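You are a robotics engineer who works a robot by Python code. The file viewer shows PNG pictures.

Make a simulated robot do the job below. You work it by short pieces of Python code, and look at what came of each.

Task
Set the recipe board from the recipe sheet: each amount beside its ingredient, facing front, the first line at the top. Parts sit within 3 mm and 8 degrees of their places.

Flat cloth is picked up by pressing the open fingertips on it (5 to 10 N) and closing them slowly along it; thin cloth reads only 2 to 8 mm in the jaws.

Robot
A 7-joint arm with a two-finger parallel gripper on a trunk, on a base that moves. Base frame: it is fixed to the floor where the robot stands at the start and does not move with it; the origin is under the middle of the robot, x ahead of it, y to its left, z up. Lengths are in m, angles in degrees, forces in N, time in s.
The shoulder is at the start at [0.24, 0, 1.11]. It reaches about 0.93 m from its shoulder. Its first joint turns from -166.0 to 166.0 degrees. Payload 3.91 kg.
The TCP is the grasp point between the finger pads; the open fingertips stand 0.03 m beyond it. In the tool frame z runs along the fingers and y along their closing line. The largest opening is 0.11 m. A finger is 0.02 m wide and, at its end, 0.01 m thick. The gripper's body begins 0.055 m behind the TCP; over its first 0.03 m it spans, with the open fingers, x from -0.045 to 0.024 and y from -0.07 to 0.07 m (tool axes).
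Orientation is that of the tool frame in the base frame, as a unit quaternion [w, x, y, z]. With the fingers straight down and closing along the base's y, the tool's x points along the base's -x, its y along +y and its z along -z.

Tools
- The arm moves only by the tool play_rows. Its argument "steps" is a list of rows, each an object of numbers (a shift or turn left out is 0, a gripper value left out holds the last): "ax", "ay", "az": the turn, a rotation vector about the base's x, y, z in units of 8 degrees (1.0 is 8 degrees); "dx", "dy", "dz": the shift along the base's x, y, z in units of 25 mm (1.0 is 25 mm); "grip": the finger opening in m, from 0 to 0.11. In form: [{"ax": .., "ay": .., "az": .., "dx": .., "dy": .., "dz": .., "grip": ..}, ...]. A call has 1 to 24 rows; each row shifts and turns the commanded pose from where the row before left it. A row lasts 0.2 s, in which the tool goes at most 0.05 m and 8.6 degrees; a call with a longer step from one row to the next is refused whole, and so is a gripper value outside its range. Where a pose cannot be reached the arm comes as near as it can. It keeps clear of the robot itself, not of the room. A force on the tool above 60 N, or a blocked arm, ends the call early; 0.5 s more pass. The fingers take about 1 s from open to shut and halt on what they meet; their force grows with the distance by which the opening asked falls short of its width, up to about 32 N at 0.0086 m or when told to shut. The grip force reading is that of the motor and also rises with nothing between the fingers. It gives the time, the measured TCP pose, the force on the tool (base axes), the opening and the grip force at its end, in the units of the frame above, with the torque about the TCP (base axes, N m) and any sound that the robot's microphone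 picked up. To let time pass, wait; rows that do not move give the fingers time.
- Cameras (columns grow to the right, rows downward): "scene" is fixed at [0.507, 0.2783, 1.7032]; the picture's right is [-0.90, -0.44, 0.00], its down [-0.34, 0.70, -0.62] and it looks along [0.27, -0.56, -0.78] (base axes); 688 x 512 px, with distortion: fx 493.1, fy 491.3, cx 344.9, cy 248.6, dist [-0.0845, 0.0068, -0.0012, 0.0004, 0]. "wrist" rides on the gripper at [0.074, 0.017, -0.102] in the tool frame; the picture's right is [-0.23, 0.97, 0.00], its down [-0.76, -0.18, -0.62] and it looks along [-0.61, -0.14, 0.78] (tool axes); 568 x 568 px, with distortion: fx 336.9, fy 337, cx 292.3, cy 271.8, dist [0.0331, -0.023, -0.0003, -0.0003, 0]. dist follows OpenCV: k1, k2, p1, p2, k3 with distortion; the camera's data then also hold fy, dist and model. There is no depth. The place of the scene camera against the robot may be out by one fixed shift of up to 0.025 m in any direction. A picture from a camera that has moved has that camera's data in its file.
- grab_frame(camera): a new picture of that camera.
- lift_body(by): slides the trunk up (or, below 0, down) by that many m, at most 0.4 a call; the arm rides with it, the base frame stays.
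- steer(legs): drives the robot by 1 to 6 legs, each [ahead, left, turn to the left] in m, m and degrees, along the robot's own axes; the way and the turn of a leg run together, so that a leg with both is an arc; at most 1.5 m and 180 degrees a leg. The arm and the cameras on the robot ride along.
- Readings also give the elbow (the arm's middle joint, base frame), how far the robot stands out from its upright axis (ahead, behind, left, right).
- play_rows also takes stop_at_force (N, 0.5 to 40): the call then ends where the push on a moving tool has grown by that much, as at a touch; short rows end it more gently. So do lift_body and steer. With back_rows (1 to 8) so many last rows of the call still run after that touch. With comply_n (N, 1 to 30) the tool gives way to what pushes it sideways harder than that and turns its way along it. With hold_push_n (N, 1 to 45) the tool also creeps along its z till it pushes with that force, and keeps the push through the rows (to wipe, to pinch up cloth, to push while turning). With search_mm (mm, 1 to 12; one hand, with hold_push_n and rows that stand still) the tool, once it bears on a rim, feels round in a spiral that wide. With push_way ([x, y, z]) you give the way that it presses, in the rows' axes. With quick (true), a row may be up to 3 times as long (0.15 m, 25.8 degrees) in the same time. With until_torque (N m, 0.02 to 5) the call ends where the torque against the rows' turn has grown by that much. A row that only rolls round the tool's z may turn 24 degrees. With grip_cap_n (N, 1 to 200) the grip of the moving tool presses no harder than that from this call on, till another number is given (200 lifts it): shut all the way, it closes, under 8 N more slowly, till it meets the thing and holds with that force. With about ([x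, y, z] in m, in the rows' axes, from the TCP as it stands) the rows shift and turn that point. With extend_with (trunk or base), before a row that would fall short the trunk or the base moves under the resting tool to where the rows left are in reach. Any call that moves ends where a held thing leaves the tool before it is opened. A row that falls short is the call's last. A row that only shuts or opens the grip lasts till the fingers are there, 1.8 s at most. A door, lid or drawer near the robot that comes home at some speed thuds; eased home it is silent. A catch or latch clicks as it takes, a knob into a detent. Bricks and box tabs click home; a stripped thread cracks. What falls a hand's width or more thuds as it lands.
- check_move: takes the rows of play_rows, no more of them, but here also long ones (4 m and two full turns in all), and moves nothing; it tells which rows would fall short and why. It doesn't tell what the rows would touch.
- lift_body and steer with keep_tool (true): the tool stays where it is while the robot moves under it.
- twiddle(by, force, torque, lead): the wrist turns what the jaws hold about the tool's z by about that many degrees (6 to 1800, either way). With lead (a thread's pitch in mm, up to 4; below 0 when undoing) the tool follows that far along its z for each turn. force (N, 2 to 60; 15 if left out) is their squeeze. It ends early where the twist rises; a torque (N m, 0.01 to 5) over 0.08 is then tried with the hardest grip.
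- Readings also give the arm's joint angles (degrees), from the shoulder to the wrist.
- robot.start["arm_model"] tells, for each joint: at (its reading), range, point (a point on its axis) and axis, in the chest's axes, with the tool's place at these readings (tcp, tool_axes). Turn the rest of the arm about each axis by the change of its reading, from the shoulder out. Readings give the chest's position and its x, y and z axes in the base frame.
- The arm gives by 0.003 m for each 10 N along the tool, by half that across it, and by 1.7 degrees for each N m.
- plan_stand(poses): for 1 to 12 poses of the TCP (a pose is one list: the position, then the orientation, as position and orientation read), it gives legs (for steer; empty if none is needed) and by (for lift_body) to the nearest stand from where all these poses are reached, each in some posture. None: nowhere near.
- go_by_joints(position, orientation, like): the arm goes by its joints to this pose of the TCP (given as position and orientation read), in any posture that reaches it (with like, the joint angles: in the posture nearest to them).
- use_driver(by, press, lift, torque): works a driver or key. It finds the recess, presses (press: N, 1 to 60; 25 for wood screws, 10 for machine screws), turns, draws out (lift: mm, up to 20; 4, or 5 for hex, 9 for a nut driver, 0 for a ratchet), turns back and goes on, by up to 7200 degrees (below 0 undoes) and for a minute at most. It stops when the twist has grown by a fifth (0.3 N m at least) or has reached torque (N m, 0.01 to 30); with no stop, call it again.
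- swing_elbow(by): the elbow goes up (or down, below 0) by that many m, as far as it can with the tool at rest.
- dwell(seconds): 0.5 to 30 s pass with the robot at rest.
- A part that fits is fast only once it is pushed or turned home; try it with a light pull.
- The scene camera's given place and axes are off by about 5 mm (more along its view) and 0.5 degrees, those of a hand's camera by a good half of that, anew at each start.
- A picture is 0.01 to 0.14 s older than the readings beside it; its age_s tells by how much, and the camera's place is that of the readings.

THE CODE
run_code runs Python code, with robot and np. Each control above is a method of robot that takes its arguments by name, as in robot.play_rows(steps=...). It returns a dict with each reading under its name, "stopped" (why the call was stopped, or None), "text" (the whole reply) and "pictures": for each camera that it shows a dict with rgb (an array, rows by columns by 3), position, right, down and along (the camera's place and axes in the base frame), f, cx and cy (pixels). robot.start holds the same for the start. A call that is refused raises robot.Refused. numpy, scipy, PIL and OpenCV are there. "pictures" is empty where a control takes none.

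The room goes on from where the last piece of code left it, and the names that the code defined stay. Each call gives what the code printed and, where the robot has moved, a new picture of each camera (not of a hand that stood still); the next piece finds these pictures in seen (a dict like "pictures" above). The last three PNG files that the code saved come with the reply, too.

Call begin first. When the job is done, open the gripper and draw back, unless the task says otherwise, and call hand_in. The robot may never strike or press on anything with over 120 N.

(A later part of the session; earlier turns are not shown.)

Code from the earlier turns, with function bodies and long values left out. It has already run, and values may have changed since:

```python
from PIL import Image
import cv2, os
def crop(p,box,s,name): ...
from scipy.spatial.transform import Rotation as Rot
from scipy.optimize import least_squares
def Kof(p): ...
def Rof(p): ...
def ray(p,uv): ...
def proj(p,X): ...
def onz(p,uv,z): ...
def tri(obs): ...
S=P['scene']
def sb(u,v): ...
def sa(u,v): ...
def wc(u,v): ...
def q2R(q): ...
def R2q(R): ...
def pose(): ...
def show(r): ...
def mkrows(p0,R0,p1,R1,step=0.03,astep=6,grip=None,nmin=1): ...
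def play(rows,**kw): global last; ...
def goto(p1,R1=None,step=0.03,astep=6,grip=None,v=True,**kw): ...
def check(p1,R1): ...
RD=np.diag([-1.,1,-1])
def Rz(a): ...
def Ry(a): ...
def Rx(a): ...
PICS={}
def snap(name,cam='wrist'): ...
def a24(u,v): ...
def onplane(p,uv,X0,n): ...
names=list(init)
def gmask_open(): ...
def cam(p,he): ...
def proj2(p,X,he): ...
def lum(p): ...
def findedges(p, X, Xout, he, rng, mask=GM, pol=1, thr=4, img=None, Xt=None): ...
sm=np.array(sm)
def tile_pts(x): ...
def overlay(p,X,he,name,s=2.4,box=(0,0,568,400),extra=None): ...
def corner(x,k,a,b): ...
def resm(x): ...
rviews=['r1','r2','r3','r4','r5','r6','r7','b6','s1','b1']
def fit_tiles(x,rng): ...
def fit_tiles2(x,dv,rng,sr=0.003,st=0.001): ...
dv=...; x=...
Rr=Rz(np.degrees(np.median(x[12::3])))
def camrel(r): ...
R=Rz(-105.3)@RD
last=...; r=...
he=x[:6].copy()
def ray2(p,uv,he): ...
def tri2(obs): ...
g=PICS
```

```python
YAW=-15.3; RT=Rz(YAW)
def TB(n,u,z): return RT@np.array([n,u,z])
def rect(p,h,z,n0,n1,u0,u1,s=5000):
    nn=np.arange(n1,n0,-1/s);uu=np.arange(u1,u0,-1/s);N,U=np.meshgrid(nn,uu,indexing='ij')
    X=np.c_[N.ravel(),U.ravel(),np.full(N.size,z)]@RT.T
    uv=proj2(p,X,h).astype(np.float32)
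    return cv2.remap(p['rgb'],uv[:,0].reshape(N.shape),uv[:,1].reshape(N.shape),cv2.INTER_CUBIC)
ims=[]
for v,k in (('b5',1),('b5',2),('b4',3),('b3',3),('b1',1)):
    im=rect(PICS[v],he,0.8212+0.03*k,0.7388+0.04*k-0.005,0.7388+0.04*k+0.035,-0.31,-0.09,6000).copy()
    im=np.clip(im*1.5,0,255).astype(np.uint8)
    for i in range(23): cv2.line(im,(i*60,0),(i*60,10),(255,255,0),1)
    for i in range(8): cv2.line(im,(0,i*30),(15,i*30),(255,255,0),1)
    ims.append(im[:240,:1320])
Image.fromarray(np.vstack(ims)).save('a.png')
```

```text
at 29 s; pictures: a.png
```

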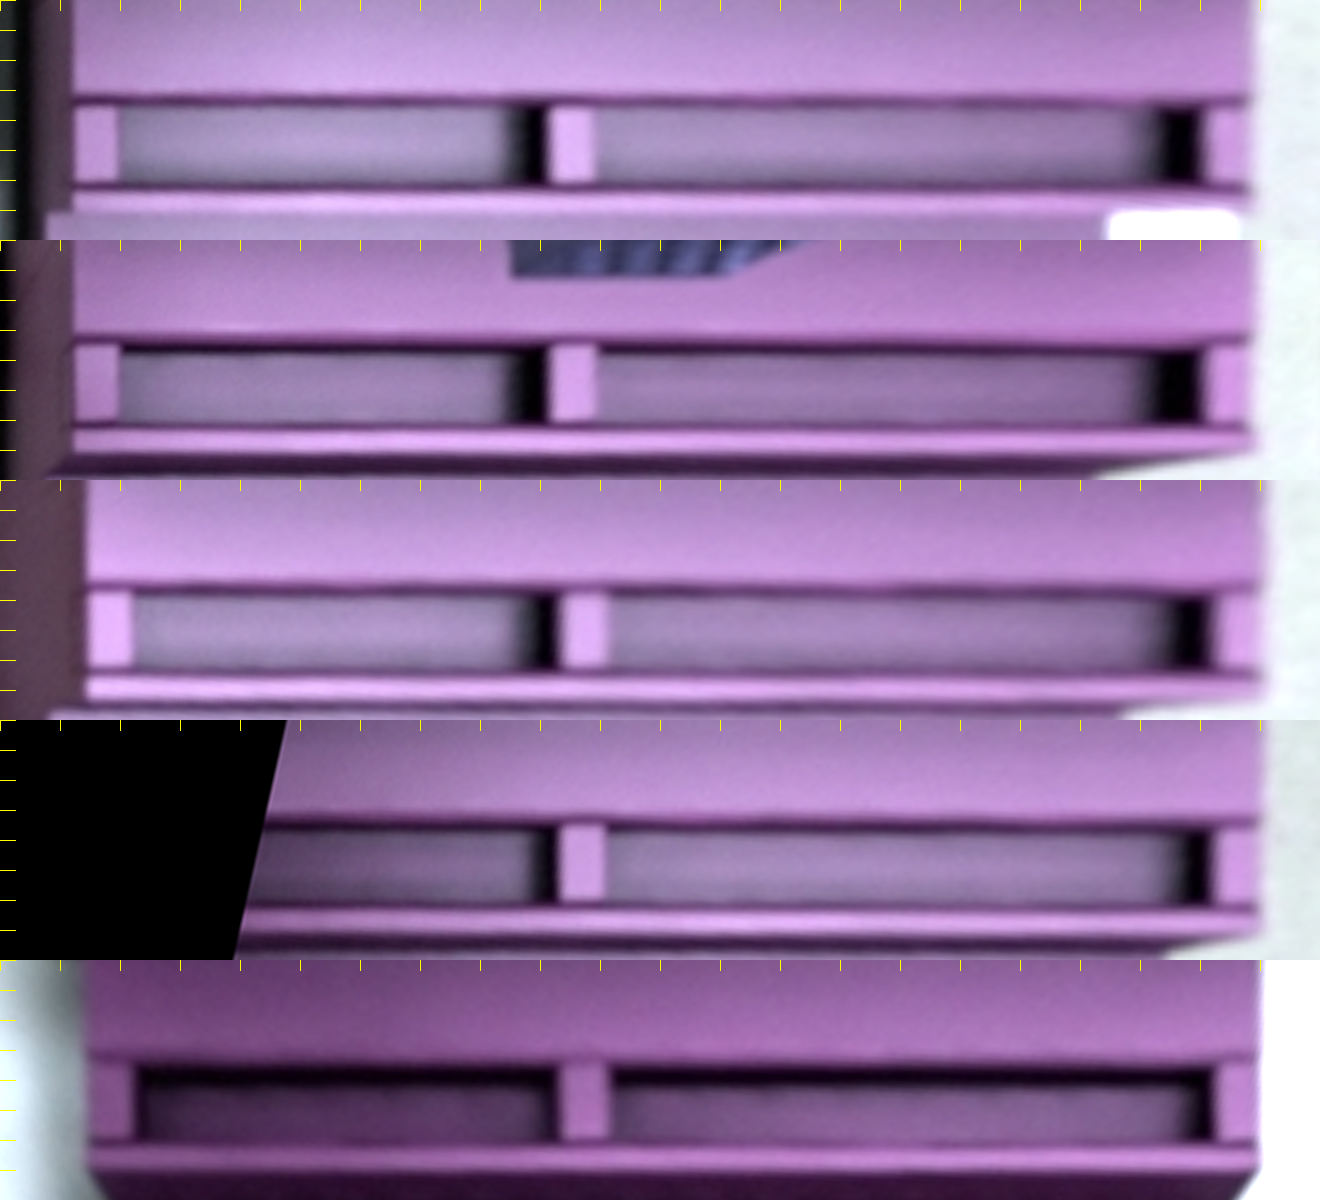

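```python
wv=[v for v in PICS]
ct=np.mean([(PICS[v]['position']-PICS[v]['tcp'])@PICS[v]['Rt'] for v in wv],0)
Rc=Rot.from_matrix([PICS[v]['Rt'].T@Rof(PICS[v]) for v in wv]).mean().as_matrix()
print(ct,Rc.T)
TC=dict(PICS['r3']); TC['position']=ct; TC['right'],TC['down'],TC['along']=Rc.T
print('cam in tool corrected',cam(TC,he)[0])
pts=np.array([(sx*.01,sy*.0549,.03) for sx in(1,-1) for sy in (-1,1)])
print((proj2(TC,pts,he)+.5)*2.4); print((proj2(TC,pts,he*0)+.5)*2.4)
def onpl2(p,uv,X0,n,h=None):
    o,d=ray2(p,uv,he if h is None else h); n=np.array(n,float); return o+d*((np.array(X0)-o)@n)/(d@n)
for nm,uv in dict(tipR=(990,420),tipRo=(1045,415),stepR1=(1097,477),stepR2=(1148,481),R3=(1205,550),R4=(1315,668),R5=(1363,670),tipL=(395,545),tipLo=(350,555),stepL1=(303,632),stepL2=(262,652),L3=(215,730),L4=(135,842),L5=(92,853)).items():
    print(nm,onpl2(TC,a24(*uv),[0.01,0,0],[1,0,0]))
for nm,uv in dict(bodyL=(92,868),bodyR=(1272,686),bodyL2=(35,935),bodyR2=(1350,800)).items():
    print(nm,'x=.024',onpl2(TC,a24(*uv),[0.024,0,0],[1,0,0]),'z=-.055',onpl2(TC,a24(*uv),[0,0,-.055],[0,0,1]))
for uv in [(10,830),(120,822),(10,845),(120,836)]: print('header',onpl2(PICS['s1'],a24(*uv),TB(.9788,0,0),RT[:,0])@RT)
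# scene cam offset
Sg=[(TB(0.7388,-0.104,0.821),sa(955,778)),(TB(0.7388,-0.299,0.821),sa(1142,598)),(TB(0.9388,-0.104,0.971),sa(706,448)),(TB(0.9388,-0.299,0.971),sa(921,288)),(corner(x,'Cauliflower',-1,1),sb(438,866)),(corner(x,'Sour Cream',1,1),sb(72,513)),(corner(x,'1 head',1,-1),sb(440,214)),(corner(x,'1/2 cup',-1,-1),sb(964,360))]
hs=least_squares(lambda h:np.r_[np.ravel([proj2(S,X,h)[0]-uv for X,uv in Sg]),h[:3]/0.01,h[3:]/0.02],np.zeros(6)); print(hs.x,hs.fun.round(1)); hs=hs.x
for uv in [sa(652,291),sa(878,138)]: print('header scene',onpl2(S,uv,TB(.9788,0,0),RT[:,0],hs)@RT)
o1,d1=ray2(S,(137,364),hs);o2,d2=ray2(PICS['s1'],a24(1340,490),he)
t=np.linalg.lstsq(np.c_[d1,-d2],o2-o1,rcond=None)[0];print('mic',(o1+t[0]*d1)@RT,(o2+t[1]*d2)@RT)
crop(PICS['r3'],(0,200,220,470),4,'a.png');crop(PICS['r3'],(380,150,568,400),4.5,'b.png')
```

```text
[ 0.0739  0.0173 -0.102 ] [[-0.2268  0.974   0.0004]
 [-0.7619 -0.1772 -0.6229]
 [-0.6066 -0.1415  0.7823]]
cam in tool corrected [ 0.0761  0.0198 -0.1058]
[[399.2509 541.5596]
 [981.9598 419.6751]
 [442.946  622.9926]
 [982.8588 518.9578]]
[[ 405.2508  542.8857]
 [1007.4545  414.3041]
 [ 450.0332  626.4507]
 [1006.9669  517.3494]]
tipR [0.01   0.0561 0.0292]
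tipRo [0.01   0.0644 0.0268]
stepR1 [0.01   0.0644 0.0038]
stepR2 [ 0.01  0.07 -0.  ]
R3 [ 0.01    0.0692 -0.0184]
R4 [ 0.01    0.0693 -0.0415]
R5 [ 0.01    0.073  -0.0428]
tipL [ 0.01   -0.0554  0.0289]
tipLo [ 0.01   -0.0647  0.0286]
stepL1 [ 0.01   -0.0642  0.0039]
stepL2 [ 0.01   -0.07    0.0001]
L3 [ 0.01   -0.0689 -0.0187]
L4 [ 0.01   -0.0696 -0.039 ]
L5 [ 0.01   -0.0754 -0.0397]
bodyL x=.024 [ 0.024  -0.0539 -0.0558] z=-.055 [ 0.0232 -0.055  -0.055 ]
bodyR x=.024 [ 0.024   0.055  -0.0563] z=-.055 [ 0.0226  0.0559 -0.055 ]
bodyL2 x=.024 [ 0.024  -0.0551 -0.063 ] z=-.055 [ 0.0142 -0.0691 -0.055 ]
bodyR2 x=.024 [ 0.024   0.054  -0.0681] z=-.055 [ 0.0059  0.0658 -0.055 ]
header [ 0.9788 -0.2035  1.0657]
header [ 0.9788 -0.1591  1.0657]
header [ 0.9788 -0.2018  1.0724]
header [ 0.9788 -0.1578  1.072 ]
[-0.0052 -0.0068 -0.0018 -0.0057  0.0097  0.0078] [ 1.2  0.  -0.4 -0.5  1.3  0.5 -0.8  0.5 -0.1  0.3 -0.1 -0.2 -0.7 -0.3 -0.4 -0.4 -0.5 -0.7 -0.2 -0.3  0.5  0.4]
header scene [ 0.9788 -0.1046  1.0686]
header scene [ 0.9788 -0.3015  1.0667]
mic [0.8803 0.3826 0.9864] [0.8801 0.3827 0.9863]
at 29 s; pictures: a.png, b.png
```

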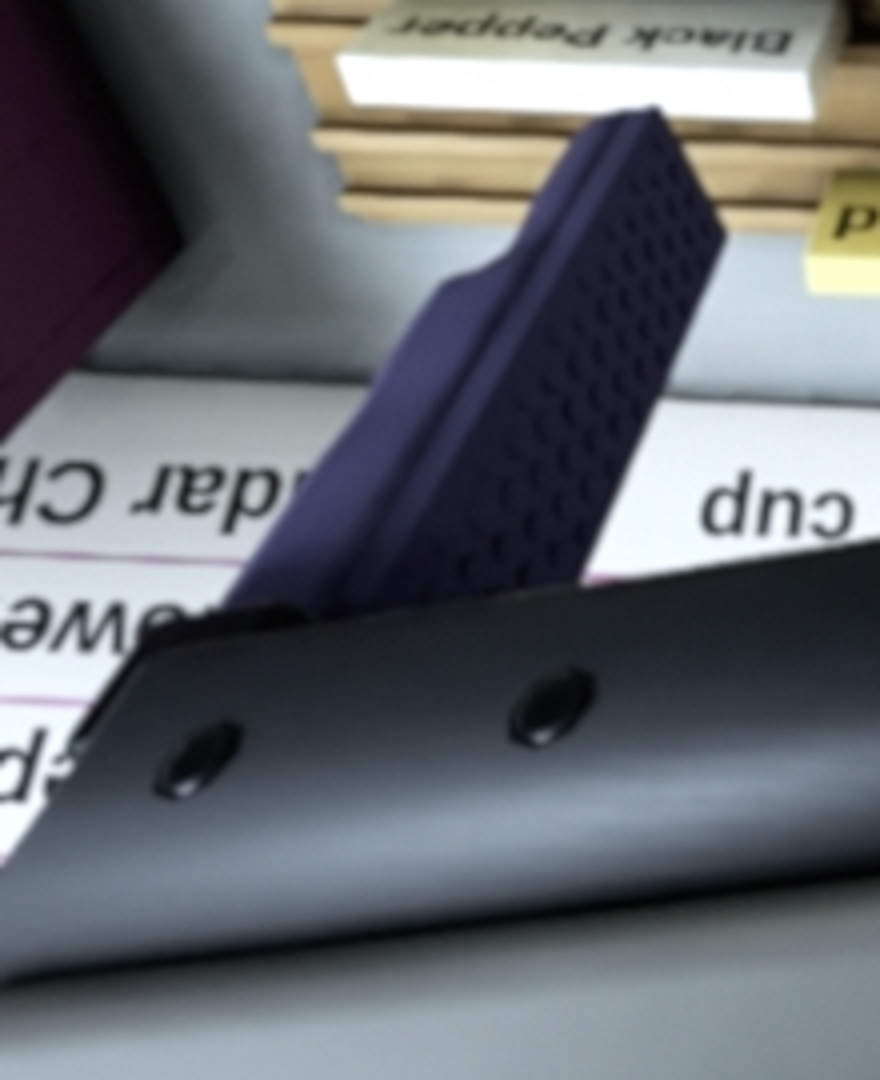

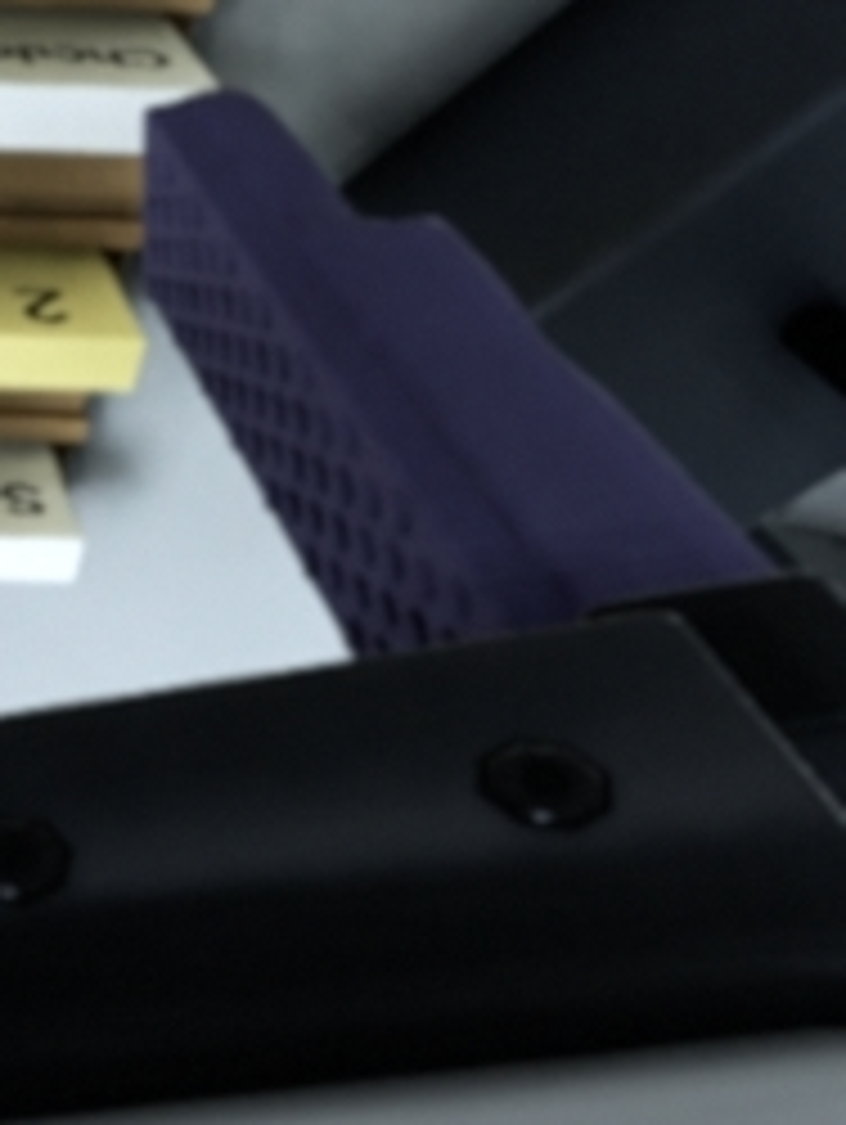

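```python
print('slot depth: ',[onpl2(PICS['b4'],(370+u/6-.5,60+v/6-.5),TB(0,-0.1045,0),RT[:,1])@RT for u,v in[(685,135),(708,160),(560,165),(585,186)]])
print('slot depth: ',[onpl2(PICS['b5'],(350+u/5.5-.5,20+v/5.5-.5),TB(0,-0.1025,0),RT[:,1])@RT for u,v in[(705,185),(730,205),(565,215),(595,236)]])
j=rviews.index('r7')
for uv in [(345,148),(330,108),(298,165),(283,118)]: print('2tsp end',onpl2(PICS['r7'],a24(*uv),TB(0,0.2401-0.035,0),RT[:,1],he+dv[j])@RT)
j=rviews.index('r4')
for uv in [(1020,282),(982,290),(1055,317)]: print('1/4cup end',onpl2(PICS['r4'],a24(*uv),TB(0,0.1482+0.035,0),RT[:,1],he+dv[j])@RT)
# board model. B=[n0,uL,z0,yaw,pitch,rise,wall,Ls,div,Ll,a,b,rail]
B=np.array([0.7388,-0.1042,0.8212,0,0.04,0.03,0.008,0.0712,0.008,0.1012,0.0035,0.0190])
def board_pts(B,ks=range(6)):
    n0,uL,z0,yw,pi,ri,w,Ls,d,Ll,a,b=B
    u1=uL-w;u2=u1-Ls;u3=u2-d;u4=u3-Ll;uR=u4-w; E=[]
    for k in ks:
        n=n0+k*pi;z=z0+k*ri
        for f in np.linspace(.1,.9,9):
            for (ua,ub) in((u1,u2),(u3,u4)):
                u=ua+(ub-ua)*f
                E+=[(n,u,z,-1,0,0,k),(n+a,u,z,1,0,1,k),(n+b,u,z,-1,0,2,k)]
        for m in (.008,.0096,.0112,.0128,.0144):
            E+=[(n+m,u1,z,0,-1,3,k),(n+m,u2,z,0,1,4,k),(n+m,u3,z,0,-1,5,k),(n+m,u4,z,0,1,6,k),(n+m,uL,z,0,1,7,k)]
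        for m in (.023,.026,.029): E+=[(n+m,uL,z,0,1,7,k)]
    E=np.array(E); c=np.array([0.85,-0.2,0]); Q=RT@Rz(np.degrees(yw))
    f=lambda Y:(Y-c)@Q.T+RT@c
    z=np.zeros(len(E))
    return f(E[:,:3]),f(E[:,:3]+1e-3*np.c_[E[:,3],E[:,4],z]),f(E[:,:3]+1e-3*np.c_[E[:,4],E[:,3],z]),E[:,5].astype(int),E[:,6].astype(int)
def hitbox(o,X,lo,hi):
    d=X-o
    with np.errstate(divide='ignore',invalid='ignore'):
        t1=(np.array(lo)-o)/d;t2=(np.array(hi)-o)/d
    tn=np.minimum(t1,t2).max(1);tf=np.maximum(t1,t2).min(1)
    return (tn<tf)&(tf>0)&(tn<1)
def board_vis(p,h,X,K,B,boxes=()):
    o=cam(p,h)[0]@RT; Y=X@RT; vis=np.ones(len(X),bool)
    for k in range(6):
        vis&=~(hitbox(o,Y,[B[0]+.04*k-.003,-0.302,.8],[.99,-0.101,B[2]+.03*k+.002])&(K<k))
    for lo,hi in boxes: vis&=~hitbox(o,Y,lo,hi)
    return vis
bviews=['b1','b2','b3','b4','b5','b6','s1']
def robust(r,c=0.5): return np.sign(r)*np.sqrt(np.log1p((r/c)**2))
def fit_board(B,dvb,rng,sr=0.002,st=0.0008):
    X,Xo,Xt,ty,K=board_pts(B);D={}
    for j,v in enumerate(bviews):
        p=PICS[v]
        ok,e,n,b=findedges(p,X,Xo,he+dvb[j],rng,Xt=Xt,thr=3); ok&=board_vis(p,he,X,K,B)
        o=cam(p,he)[0]@RT
        ok&=~((ty==7)&(o[1]<B[1]+0.02)); ok&=~((ty==0)&(((X@RT)[:,0]-o[0]<0.015)|(K==0)))
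        D[v]=(ok,e[ok],n[ok])
    N=len(B)
    def res(y,split=False):
        B=y[:N];d=y[N:].reshape(-1,6);X=board_pts(B)[0]
        r=[((proj2(PICS[v],X[D[v][0]],he+d[j])-D[v][1])*D[v][2]).sum(1) for j,v in enumerate(bviews)]
        if split: return r
        return np.concatenate([robust(np.concatenate(r))*0.5,(d[:,:3]/sr).ravel(),(d[:,3:]/st).ravel()])
    s=least_squares(res,np.r_[B,dvb.ravel()],x_scale=1e-3,max_nfev=25)
    for v,r in zip(bviews,res(s.x,True)):
        t=ty[D[v][0]]
        if rng<2: print(v,len(r),np.median(abs(r)).round(2),[np.median(r[t==i]).round(2) if (t==i).any() else None for i in range(8)])
    return s.x[:N],s.x[N:].reshape(-1,6)
dvb=np.zeros((len(bviews),6))
for rng in (3,2.5,2,1.5): B,dvb=fit_board(B,dvb,rng); print(B*1000)
for v,d in zip(bviews,dvb):
    R=Rof(PICS[v]); print(v,'rot(base)',np.degrees(R@d[:3]).round(2),'t(base)',(R@d[3:]*1000).round(2))
overlay(PICS['b5'],board_pts(B)[0],he+dvb[4],'a.png',s=4,box=(240,30,568,320))
```

```text
slot depth:  [array([ 0.9569, -0.1045,  0.961 ]), array([ 0.9545, -0.1045,  0.9724]), array([ 0.9429, -0.1045,  0.9614]), array([ 0.9417, -0.1045,  0.9717])]
slot depth:  [array([ 0.879 , -0.1025,  0.899 ]), array([ 0.8767, -0.1025,  0.9105]), array([ 0.8659, -0.1025,  0.8969]), array([ 0.8643, -0.1025,  0.9096])]
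2tsp end [0.8978 0.2051 0.8109]
2tsp end [0.9088 0.2051 0.8091]
2tsp end [0.8984 0.2051 0.8509]
2tsp end [0.9096 0.2051 0.8465]
1/4cup end [0.9102 0.1832 0.8122]
1/4cup end [0.8983 0.1832 0.8115]
1/4cup end [0.9092 0.1832 0.849 ]
[ 738.4002 -103.5526  821.8744   -2.3209   39.8582   30.101     7.3589   71.2711    7.5304  101.2543    3.42     19.3458]
[ 738.408  -103.5202  821.9712   -2.2454   39.8504   30.0856    7.2908   71.3239    7.5475  101.1987    3.42     19.3274]
[ 738.3796 -103.5101  822.0168   -2.2375   39.8503   30.0889    7.2879   71.3139    7.5474  101.1789    3.4337   19.4661]
b1 347 0.26 [np.float64(-0.14), np.float64(-0.56), np.float64(-2.2), np.float64(-0.0), np.float64(-0.34), np.float64(-0.31), np.float64(-0.0), None]
b2 362 0.16 [np.float64(0.01), np.float64(-0.0), np.float64(-0.6), np.float64(-0.09), np.float64(-0.01), np.float64(0.12), np.float64(-0.02), None]
b3 278 0.13 [np.float64(0.02), np.float64(0.06), np.float64(0.18), np.float64(0.09), np.float64(0.18), np.float64(0.19), np.float64(0.05), None]
b4 369 0.16 [np.float64(0.1), np.float64(0.12), np.float64(0.25), np.float64(0.09), np.float64(0.07), np.float64(-0.07), np.float64(-0.13), np.float64(0.06)]
b5 267 0.16 [np.float64(0.06), np.float64(0.08), np.float64(-0.05), np.float64(0.3), np.float64(0.08), np.float64(0.06), np.float64(-0.05), np.float64(0.23)]
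b6 90 0.17 [np.float64(0.09), np.float64(0.14), np.float64(0.24), np.float64(-0.12), np.float64(-0.16), np.float64(-0.3), None, np.float64(-0.11)]
s1 162 0.26 [np.float64(-0.21), np.float64(-1.03), np.float64(-2.13), np.float64(-0.48), np.float64(-0.05), np.float64(-0.2), None, np.float64(-0.15)]
[ 738.1788 -103.4984  822.0452   -2.2513   39.8961   30.0859    7.2894   71.3048    7.5472  101.1577    3.5071   19.8733]
b1 rot(base) [ 0.09 -0.05  0.05] t(base) [-0.42  0.95  0.47]
b2 rot(base) [ 0.   -0.04 -0.05] t(base) [ 0.   -0.37 -0.25]
b3 rot(base) [0.04 0.07 0.1 ] t(base) [ 0.1   0.45 -0.06]
b4 rot(base) [ 0.02 -0.05 -0.  ] t(base) [0.68 0.48 0.29]
b5 rot(base) [-0.07 -0.   -0.04] t(base) [-0.39 -1.09 -0.91]
b6 rot(base) [-0.05  0.    0.01] t(base) [ 0.03 -0.41  0.28]
s1 rot(base) [-0.02 -0.03 -0.  ] t(base) [ 0.   -0.01  0.17]
at 29 s; pictures: a.png
```

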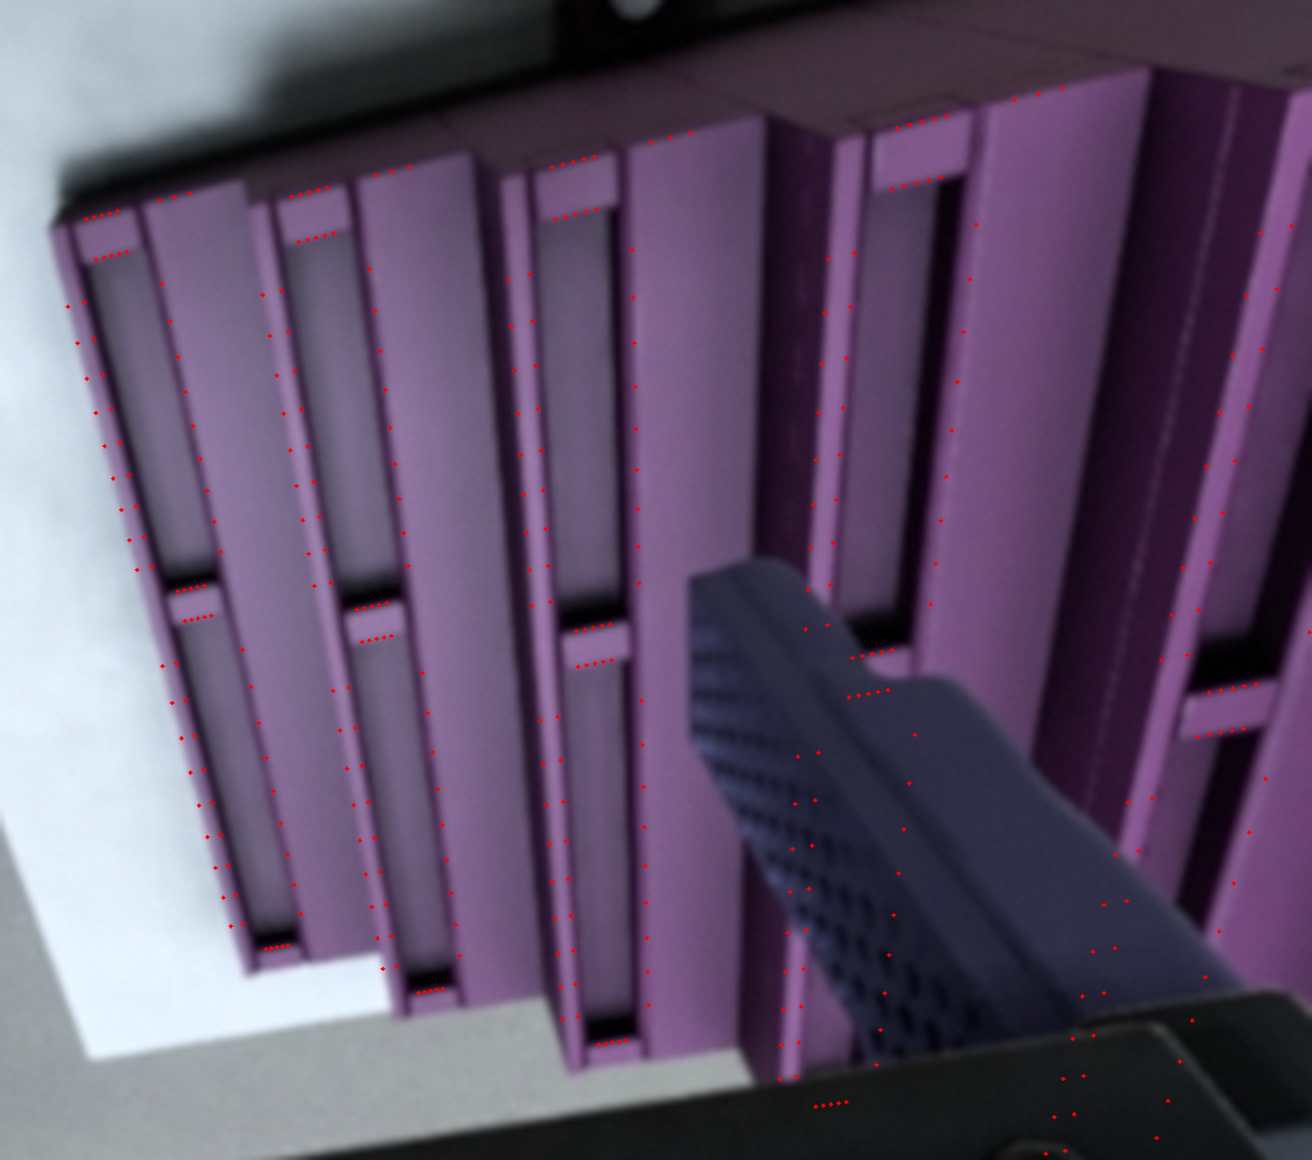

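```python
camT,camR=cam(TC,he)     # true camera in tool frame
RG=Rz(YAW-90)@RD         # grasp orientation: tool x = +u, tool y = +n
print(RG.T@RT)
bp,bR=pose()
def move(p1,R1=None,step=0.03,astep=6,grip=None,nmin=1,tail=0,**kw):
    global bp,bR
    if R1 is None: R1=bR
    rows=mkrows(bp,bR,p1,R1,step,astep,grip,nmin)+[dict(dx=0.0) for i in range(tail)]
    r=play(rows,**kw)
    if r['stopped']: bp,bR=pose()
    else: bp,bR=np.array(p1,float),R1
    return r
def path(pts,R1=None,step=0.03,grip=None):
    global bp,bR
    if R1 is None: R1=bR
    rows=[];p,R=bp,bR
    for q in pts:
        rows+=mkrows(p,R,q,R1,step,6,grip)+[dict(dx=0.0)];p,R=np.array(q,float),R1
    r=play(rows[:-1])
    if r['stopped']: bp,bR=pose(); raise RuntimeError(r['text'])
    bp,bR=p,R; return r
def toolpose(p,h):
    o,R=cam(p,h); Rt=R@camR.T; return o-Rt@camT,Rt
def hand_vis(p,h,X,gap,tile=None):
    tp,Rt=toolpose(p,h); Y=(X-tp)@Rt; vis=np.ones(len(X),bool); m=0.002
    for s in (1,-1):
        for z0,z1,t in((0,.030,.010),(-.06,0.004,.015)):
            ys=sorted([s*(gap/2-m),s*(gap/2+t+m)])
            vis&=~hitbox(camT,Y,[-.01-m,ys[0],z0],[.01+m,ys[1],z1+m])
    vis&=~hitbox(camT,Y,[-.045,-.06,-.085],[.025,.06,-.054])
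    if tile is not None: vis&=~hitbox(camT,Y,tile[0],tile[1])
    return vis
BM=np.zeros((568,568),np.uint8); cv2.fillPoly(BM,[np.array([(0,358),(568,272),(568,568),(0,568)],np.int32)],1); BM=BM>0
inrack={k:True for k in names}
def locate(p,X,Xo,Xt,sel,rngs=(4,2.5,2),sr=0.0017,st=0.0009,d0=None):
    d=np.zeros(6) if d0 is None else d0
    for rng in rngs:
        ok,e,n,b=findedges(p,X,Xo,he+d,rng,mask=BM,Xt=Xt,thr=3); ok&=sel
        f=lambda d:((proj2(p,X[ok],he+d)-e[ok])*n[ok]).sum(1)
        d=least_squares(lambda d:np.r_[robust(f(d))*0.7,d[:3]/sr,d[3:]/st],d,x_scale=1e-3).x
    p['d']=d;p['ok']=ok;p['e']=e;p['res']=f(d)
    return d,ok.sum(),np.median(abs(f(d)))
def fmt(p,R): return 'nuz %s rot %s'%(np.round(p@RT*1000,1),np.round(np.degrees(Rot.from_matrix(RT.T@R@RG.T@RT).as_rotvec()),2))
def loc_rack(name,skip=()):
    p=snap(name); X,Xo,Xt=tile_pts(x)
    sel=np.repeat([inrack[k] and k not in skip for k in names],len(sm))&hand_vis(p,he,X,last['finger_gap'])
    d,n,m=locate(p,X,Xo,Xt,sel); tp,Rt=toolpose(p,he+d)
    print('  vis',fmt(tp,Rt),'n',n,'res %.2f'%m,'| read',fmt(*pose()),'| belief',fmt(bp,bR))
    return tp,Rt
def tilec(k):
    i=names.index(k); return np.array([x[10+3*i],x[11+3*i],x[6]])
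Z=np.array([0,0,1.])
k='1/2 cup'
path([tilec(k)+0.10*Z,tilec(k)+0.045*Z],RG,grip=0.028); show(last)
tp,Rt=loc_rack('h1'); print('want',fmt(tilec(k)+0.045*Z,RG))
bp,bR=tp,Rt
move(tilec(k)+0.04*Z,RG); tp,Rt=loc_rack('h2')
p=PICS['h2'];overlay(p,tile_pts(x)[0][p['ok']],he+p['d'],'a.png')
```

```text
[[-0.  1.  0.]
 [ 1.  0.  0.]
 [ 0.  0. -1.]]
t 31.0 pos [0.7339, -0.1748, 0.8916] F [0.9, 0.3, 0.5] gap 0.0285 gf 0.0 J [68.5, 93.1, -95.0, 98.2, -87.4, 84.5, -45.4] elb [0.4046, -0.324, 1.1261] chest [0.1396, 0.0004, 1.113] stopped None
  vis nuz [753.9  24.7 891. ] rot [0.16 0.18 0.14] n 101 res 0.42 | read nuz [754.   25.1 891.6] rot [0.23 0.11 0.19] | belief nuz [753.2  26.4 893.6] rot [ 0.  0. -0.]
want nuz [753.2  26.4 893.6] rot [ 0.  0. -0.]
  vis nuz [752.4  26.2 888.7] rot [-0.24 -0.31 -0.37] n 101 res 0.29 | read nuz [752.5  26.6 887.5] rot [-0.28 -0.36 -0.39] | belief nuz [753.2  26.4 888.6] rot [ 0.  0. -0.]
at 32 s; pictures: scene, wrist, a.png
```

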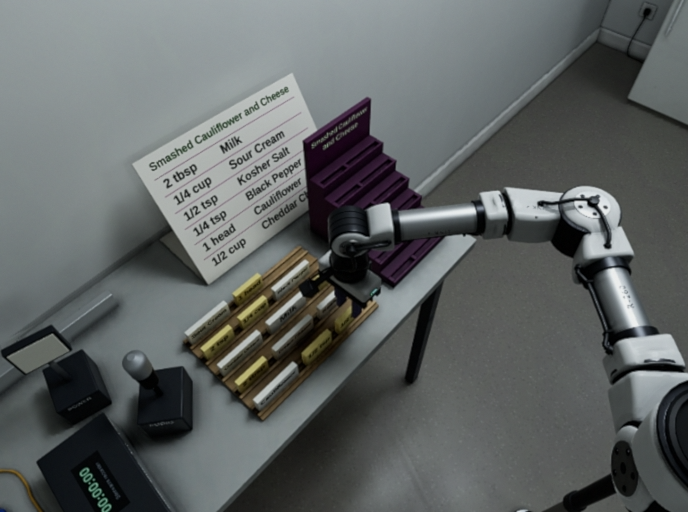

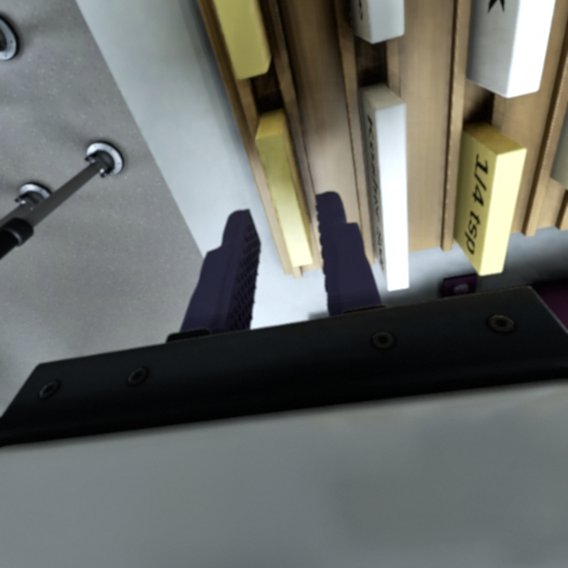

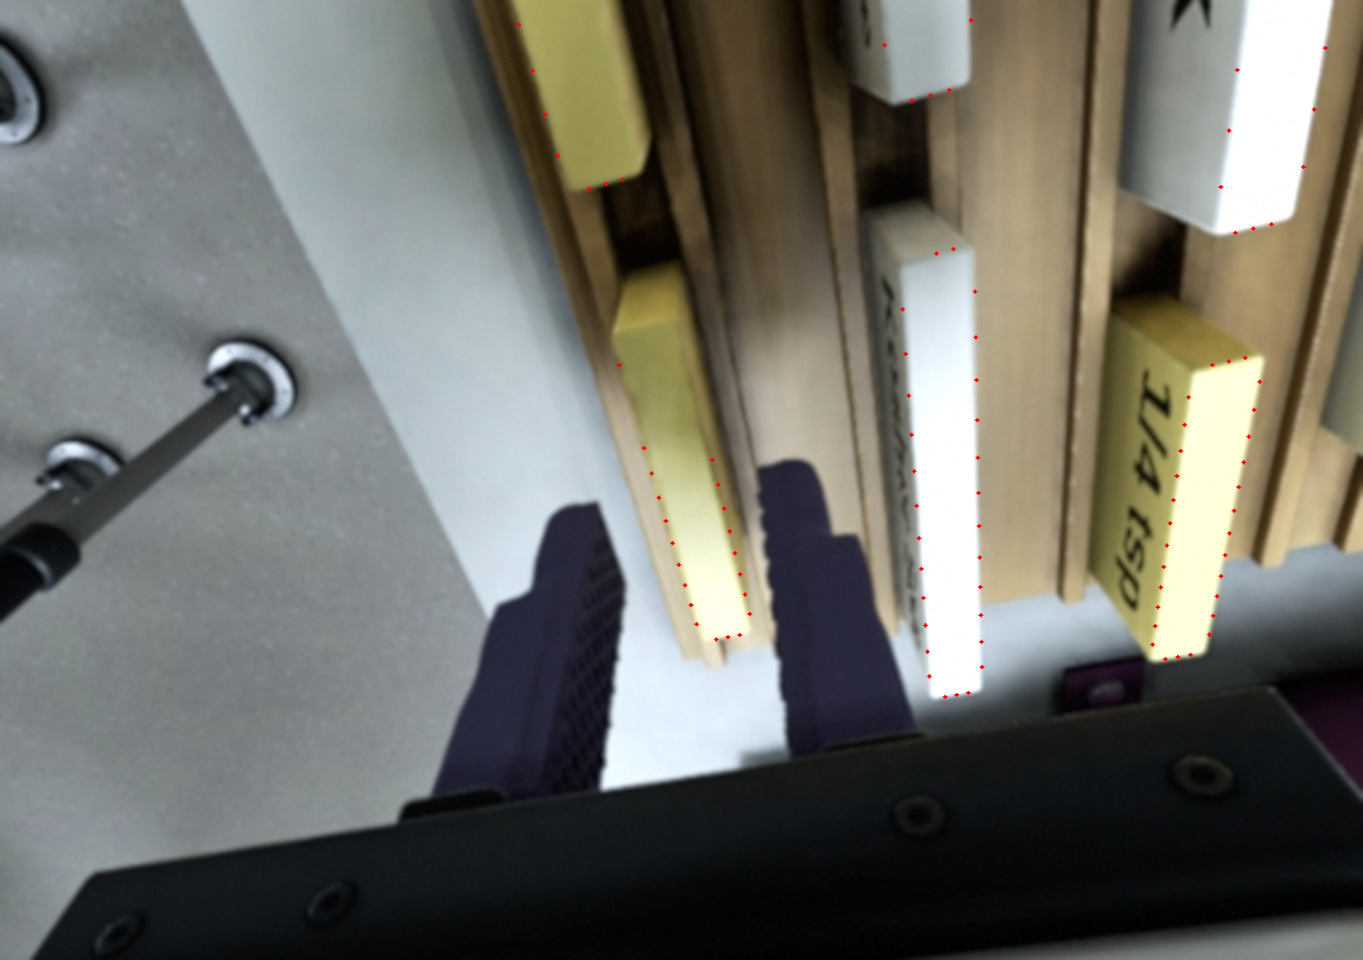

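```python
def test(dn,du,dz,n=1,tail=0,**kw):
    move(bp+TB(dn,du,dz)/1000,nmin=n,tail=tail,**kw); print((dn,du,dz),last['time_s'],last['joint angles'],last['chest position']); loc_rack('t')
test(0,0,0);test(0,0,0)
test(0,1,0);test(0,1,0);test(0,-1,0);test(0,-1,0)
test(1,0,0);test(-1,0,0)
test(0,0,10,5);test(0,0,-10,5,stop_at_force=4)
```

```text
(0, 0, 0) 31.8 [68.5, 93.1, -95.3, 98.9, -88.0, 84.2, -44.2] [0.1396, 0.0004, 1.1129]
  vis nuz [752.3  26.2 888.9] rot [-0.24 -0.31 -0.4 ] n 100 res 0.35 | read nuz [752.5  26.6 887.6] rot [-0.21 -0.27 -0.39] | belief nuz [753.2  26.4 888.6] rot [ 0.  0. -0.]
(0, 0, 0) 32.1 [68.5, 93.1, -95.3, 98.9, -88.0, 84.2, -44.2] [0.1396, 0.0004, 1.1129]
  vis nuz [752.4  26.2 888.9] rot [-0.22 -0.29 -0.36] n 101 res 0.30 | read nuz [752.5  26.6 887.6] rot [-0.21 -0.27 -0.39] | belief nuz [753.2  26.4 888.6] rot [ 0.  0. -0.]
(0, 1, 0) 32.5 [68.3, 93.1, -95.3, 98.7, -88.0, 84.2, -44.2] [0.1396, 0.0004, 1.1129]
  vis nuz [753.1  26.9 888.9] rot [-0.11 -0.27 -0.33] n 101 res 0.40 | read nuz [754.3  26.2 889.5] rot [-0.21 -0.27 -0.39] | belief nuz [753.2  27.4 888.6] rot [ 0.  0. -0.]
(0, 1, 0) 32.9 [68.1, 93.1, -95.3, 98.7, -88.0, 84.2, -44.0] [0.1396, 0.0004, 1.1129]
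  vis nuz [753.4  28.4 888.6] rot [-0.13 -0.26 -0.26] n 102 res 0.33 | read nuz [753.5  29.6 889.1] rot [-0.21 -0.27 -0.39] | belief nuz [753.2  28.4 888.6] rot [ 0.  0. -0.]
(0, -1, 0) 33.4 [68.3, 93.1, -95.3, 98.7, -88.0, 84.2, -44.2] [0.1396, 0.0004, 1.1129]
  vis nuz [753.2  27.1 888.9] rot [-0.13 -0.22 -0.4 ] n 98 res 0.37 | read nuz [752.4  28.7 889. ] rot [-0.21 -0.27 -0.39] | belief nuz [753.2  27.4 888.6] rot [ 0.  0. -0.]
(0, -1, 0) 33.9 [68.3, 93.1, -95.3, 98.5, -88.0, 84.2, -44.3] [0.1396, 0.0004, 1.1129]
  vis nuz [754.   26.2 889. ] rot [-0.14 -0.16 -0.36] n 101 res 0.45 | read nuz [755.   26.5 888.9] rot [-0.21 -0.27 -0.23] | belief nuz [753.2  26.4 888.6] rot [ 0.  0. -0.]
(1, 0, 0) 34.2 [68.3, 93.1, -95.4, 98.5, -88.0, 84.2, -44.3] [0.1396, 0.0004, 1.1129]
  vis nuz [754.   26.3 888.9] rot [-0.14 -0.15 -0.36] n 99 res 0.40 | read nuz [755.   26.5 888.9] rot [-0.21 -0.27 -0.23] | belief nuz [754.2  26.4 888.6] rot [ 0.  0. -0.]
(-1, 0, 0) 34.5 [68.3, 93.1, -95.3, 98.5, -88.0, 84.2, -44.3] [0.1396, 0.0004, 1.1129]
  vis nuz [754.   26.3 888.9] rot [-0.14 -0.16 -0.36] n 100 res 0.45 | read nuz [755.1  26.5 888.9] rot [-0.21 -0.27 -0.23] | belief nuz [753.2  26.4 888.6] rot [ 0.  0. -0.]
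(0, 0, 10) 35.8 [68.4, 93.9, -94.5, 98.7, -87.1, 84.9, -44.3] [0.1396, 0.0004, 1.1129]
  vis nuz [753.3  26.4 899. ] rot [-0.17 -0.23 -0.36] n 103 res 0.40 | read nuz [753.5  26.6 899.1] rot [-0.21 -0.27 -0.23] | belief nuz [753.2  26.4 898.6] rot [ 0.  0. -0.]
(0, 0, -10) 37.2 [68.3, 93.2, -95.4, 98.6, -87.9, 84.1, -44.3] [0.1396, 0.0004, 1.1129]
  vis nuz [753.6  26.6 888.9] rot [-0.22 -0.2  -0.35] n 99 res 0.42 | read nuz [753.5  27.3 888.5] rot [-0.21 -0.27 -0.23] | belief nuz [753.2  26.4 888.6] rot [ 0.  0. -0.]
at 37 s; pictures: scene, wrist
```

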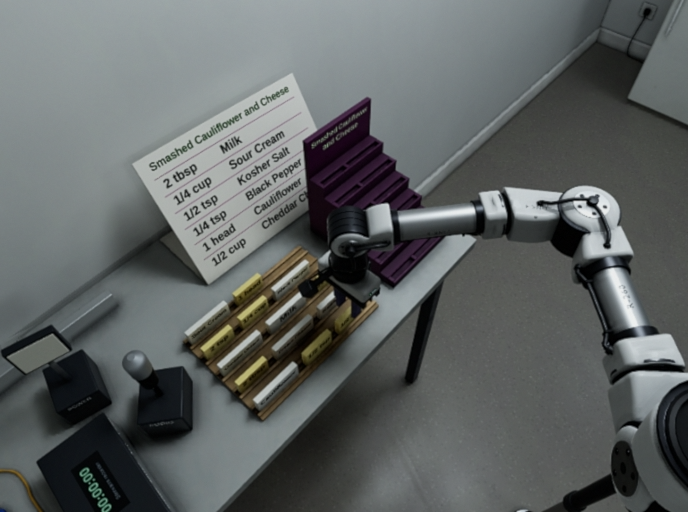

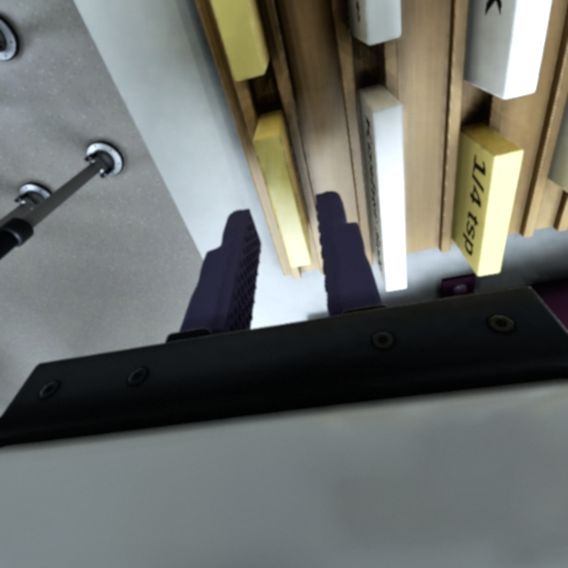

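```python
bR=Rot.from_matrix([loc_rack('t')[1]]).mean().as_matrix()
k='1/2 cup'; DEP=0.016
move(tilec(k)+(0.03-DEP)*Z,RG,step=0.005,stop_at_force=6); show(last)
tp,Rt=loc_rack('g0')
play([dict(grip=0.0)]); show(last)
tp,Rt=loc_rack('g1')
move(bp+0.015*Z,step=0.004); show(last)
move(bp+0.06*Z,step=0.02); show(last)
inrack[k]=False
p=snap('g2')
Image.fromarray(np.hstack([cv2.resize(PICS[v]['rgb'][60:340,210:370],None,fx=3,fy=3,interpolation=cv2.INTER_CUBIC) for v in('g0','g1','g2')])).save('a.png')
```

```text
vis nuz [753.6  26.6 888.9] rot [-0.22 -0.2  -0.36] n 99 res 0.42 | read nuz [753.5  27.3 888.5] rot [-0.21 -0.27 -0.23] | belief nuz [753.2  26.4 888.6] rot [ 0.  0. -0.]
t 38.8 pos [0.7339, -0.173, 0.8638] F [-0.1, -0.1, -0.1] gap 0.0285 gf 0.0 J [68.1, 91.3, -97.4, 98.0, -89.5, 82.4, -45.1] elb [0.4073, -0.322, 1.1154] chest [0.1396, 0.0004, 1.1129] stopped None
  vis nuz [753.3  26.3 863.3] rot [0.18 0.13 0.15] n 66 res 0.31 | read nuz [753.5  26.8 863.8] rot [0.14 0.18 0.19] | belief nuz [753.2  26.4 862.6] rot [ 0.  0. -0.]
t 39.6 pos [0.7339, -0.173, 0.8638] F [-0.2, 0.7, 0.7] gap 0.0109 gf 32.4 J [68.1, 91.3, -97.4, 98.0, -89.5, 82.4, -45.1] elb [0.4073, -0.322, 1.1154] chest [0.1396, 0.0004, 1.1129] stopped None
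  vis nuz [753.4  26.3 863.2] rot [0.21 0.11 0.18] n 56 res 0.27 | read nuz [753.5  26.8 863.8] rot [0.14 0.18 0.19] | belief nuz [753.2  26.4 862.6] rot [ 0.  0. -0.]
t 40.7 pos [0.7344, -0.1738, 0.8782] F [0.1, -0.4, -0.5] gap 0.0108 gf 31.6 J [68.3, 92.4, -96.2, 98.3, -88.3, 83.4, -45.1] elb [0.4045, -0.3193, 1.1248] chest [0.1396, 0.0004, 1.1129] stopped None
t 41.9 pos [0.7341, -0.1731, 0.9395] F [0.1, -0.4, -0.9] gap 0.0108 gf 31.9 J [68.6, 96.9, -91.4, 98.2, -83.2, 87.6, -45.5] elb [0.4051, -0.3208, 1.1554] chest [0.1395, 0.0004, 1.1129] stopped None
at 42 s; pictures: scene, wrist, a.png
```

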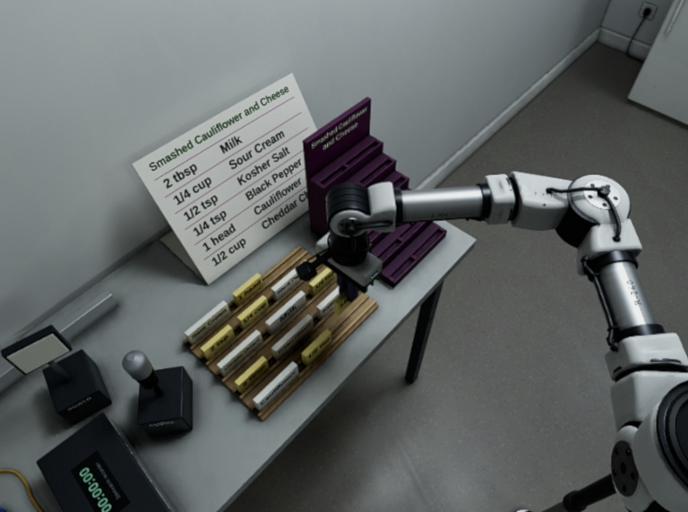

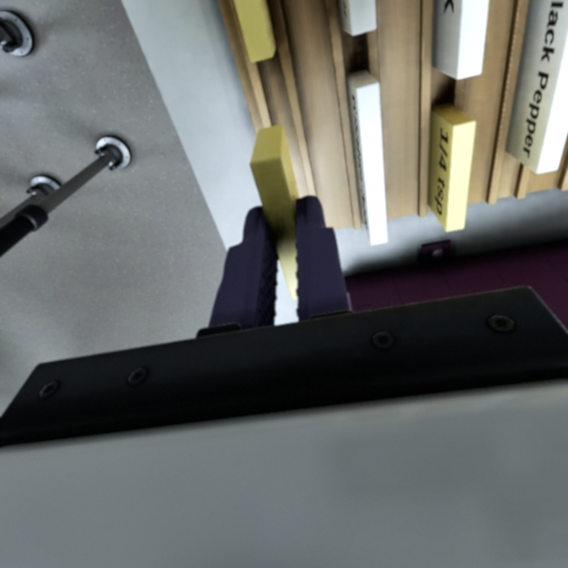

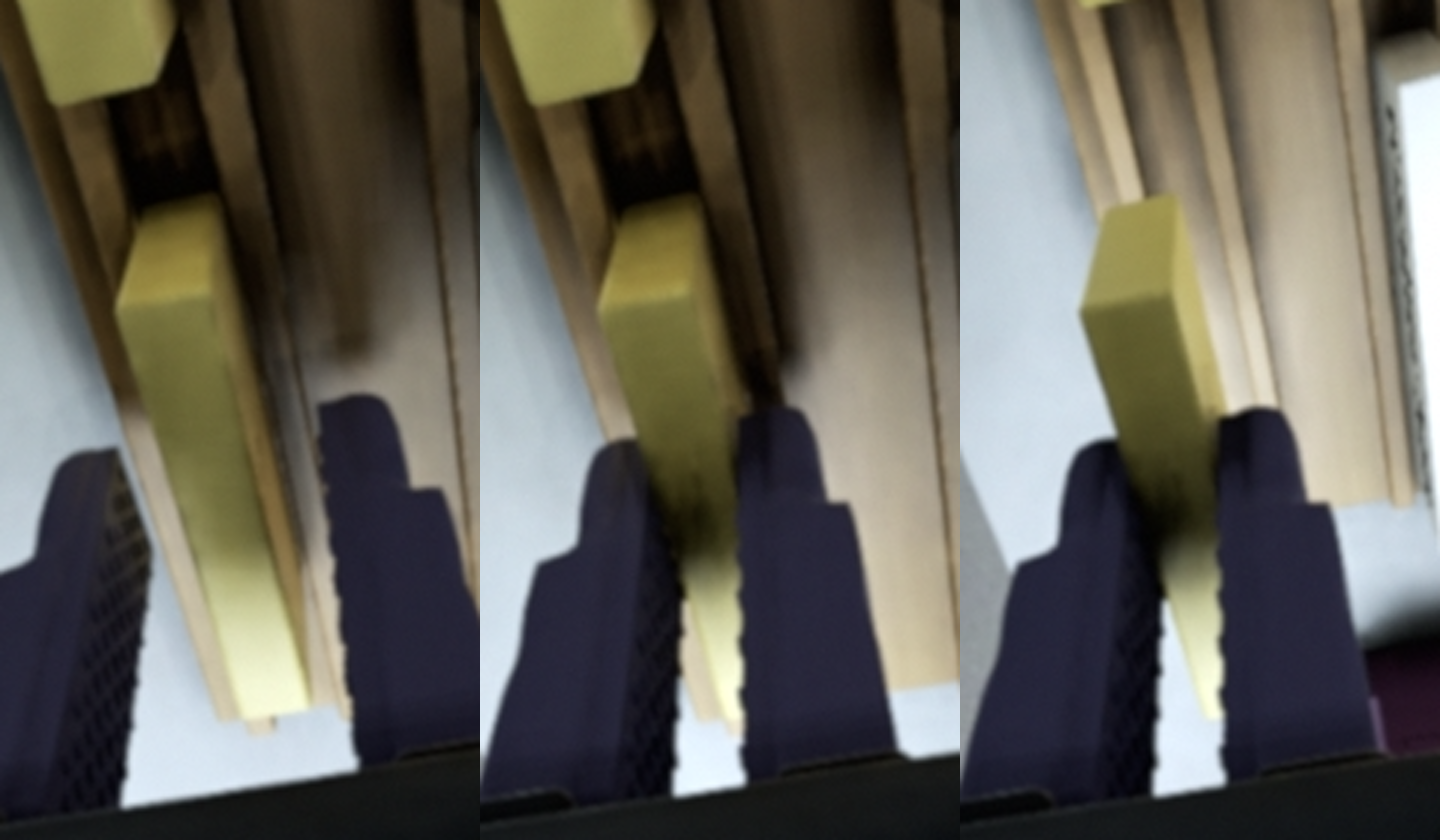

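```python
RB=RT@Rz(np.degrees(B[3])); RGB=RB@RT.T@RG
def slot(k,long):
    n0,uL,z0,yw,pi,ri,w,Ls,d,Ll,a,b=B; c=np.array([0.85,-0.2,0])
    u=uL-w-Ls/2 if not long else uL-w-Ls-d-Ll/2
    return RB@(np.array([n0+k*pi+0.0116,u,z0+k*ri])-c)+RT@c
def inhand_from(pn,k):
    tp,Rt=toolpose(PICS[pn],he+PICS[pn]['d']); return (tilec(k)-tp)@Rt, Rt.T@RG
top_t,Rtile=inhand_from('g0',k); print('tile top centre in tool',top_t*1000)
H=0.040
placed={}
def tbox(kk,long):
    c=slot(kk,long)@RT; L=.1 if long else .07
    return (c-[.008,L/2+.002,.012],c+[.008,L/2+.002,.031])
def loc_board(name,L=None):
    p=snap(name); X,Xo,Xt,ty,K=board_pts(B); o=cam(p,he)[0]@RT
    tile=None if L is None else (top_t-[L/2+.002,.0085,.002],top_t+[L/2+.002,.0085,H+.001])
    sel=board_vis(p,he,X,K,B,[tbox(*s) for s in placed.values()])&hand_vis(p,he,X,last['finger_gap'],tile)
    dn=(X@RT)[:,0]-o[0]; dz=o[2]-X[:,2]
    sel&=~((ty==7)&(o[1]<B[1]+0.02)); sel&=~((ty==0)&((dn<0.015)|(K==0)))
    sel&=~(np.isin(ty,(1,2))&(abs(dn/dz)>0.45))&(dz>0.05)
    d,n,m=locate(p,X,Xo,Xt,sel); tp,Rt=toolpose(p,he+d)
    print('  vis',fmt(tp,Rt),'n',n,'res %.2f'%m,'| read',fmt(*pose()),'| belief',fmt(bp,bR))
    return tp,Rt
def bottom(tp,Rt): return tp+Rt@(top_t+Rtile@[0,0,H])
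def tcp_for(Xb): 
    R=RGB@Rtile.T; return Xb-R@(top_t+Rtile@[0,0,H]),R
def carry(kk,long):
    s=slot(kk,long); zb=max(0.88,s[2]+0.045); c=bp@RT; sn=s@RT
    T,R=tcp_for(np.r_[s[:2],zb]); zt=T[2]; Tn=T@RT
    pts=[]
    if zt>c[2]+0.05 and c[0]>0.92: pts.append(TB(c[0]-0.01,c[1],c[2]+0.04))
    pts+=[TB(Tn[0]-0.015,min(c[1],0.02),zt),TB(Tn[0]-0.015,Tn[1],zt),T]
    path(pts,R); show(last)
kk,long=0,False; L=0.07
carry(kk,long)
move(*tcp_for(slot(kk,long)+0.012*Z),step=0.012); show(last)
tp,Rt=loc_board('p0',L); print('bottom - slot',(bottom(tp,Rt)-slot(kk,long))@RB*1000)
p=PICS['p0'];overlay(p,board_pts(B)[0][p['ok']],he+p['d'],'a.png',s=3.5,box=(180,0,568,330))
```

```text
tile top centre in tool [ 0.0618 -0.026  14.7337]
t 44.2 pos [0.6852, -0.3376, 0.9356] F [0.9, -0.2, -1.9] gap 0.0108 gf 31.6 J [82.1, 95.8, -91.5, 89.4, -83.9, 88.7, -67.7] elb [0.3244, -0.3538, 1.1472] chest [0.1404, -0.0003, 1.1111] stopped None
t 45.5 pos [0.6854, -0.3378, 0.8888] F [1.0, 0.1, -0.5] gap 0.0108 gf 32.6 J [82.0, 92.5, -94.8, 89.6, -87.1, 85.2, -67.4] elb [0.3249, -0.3516, 1.1258] chest [0.1402, -0.0002, 1.1112] stopped None
  vis nuz [ 750.5 -145.8  889.9] rot [0.27 0.08 0.16] n 56 res 0.21 | read nuz [ 750.2 -145.   888.8] rot [0.14 0.18 0.19] | belief nuz [ 750.  -146.3  888.8] rot [0.18 0.13 0.02]
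bottom - slot [ 0.5482  0.6347 13.1205]
at 45 s; pictures: scene, wrist, a.png
```

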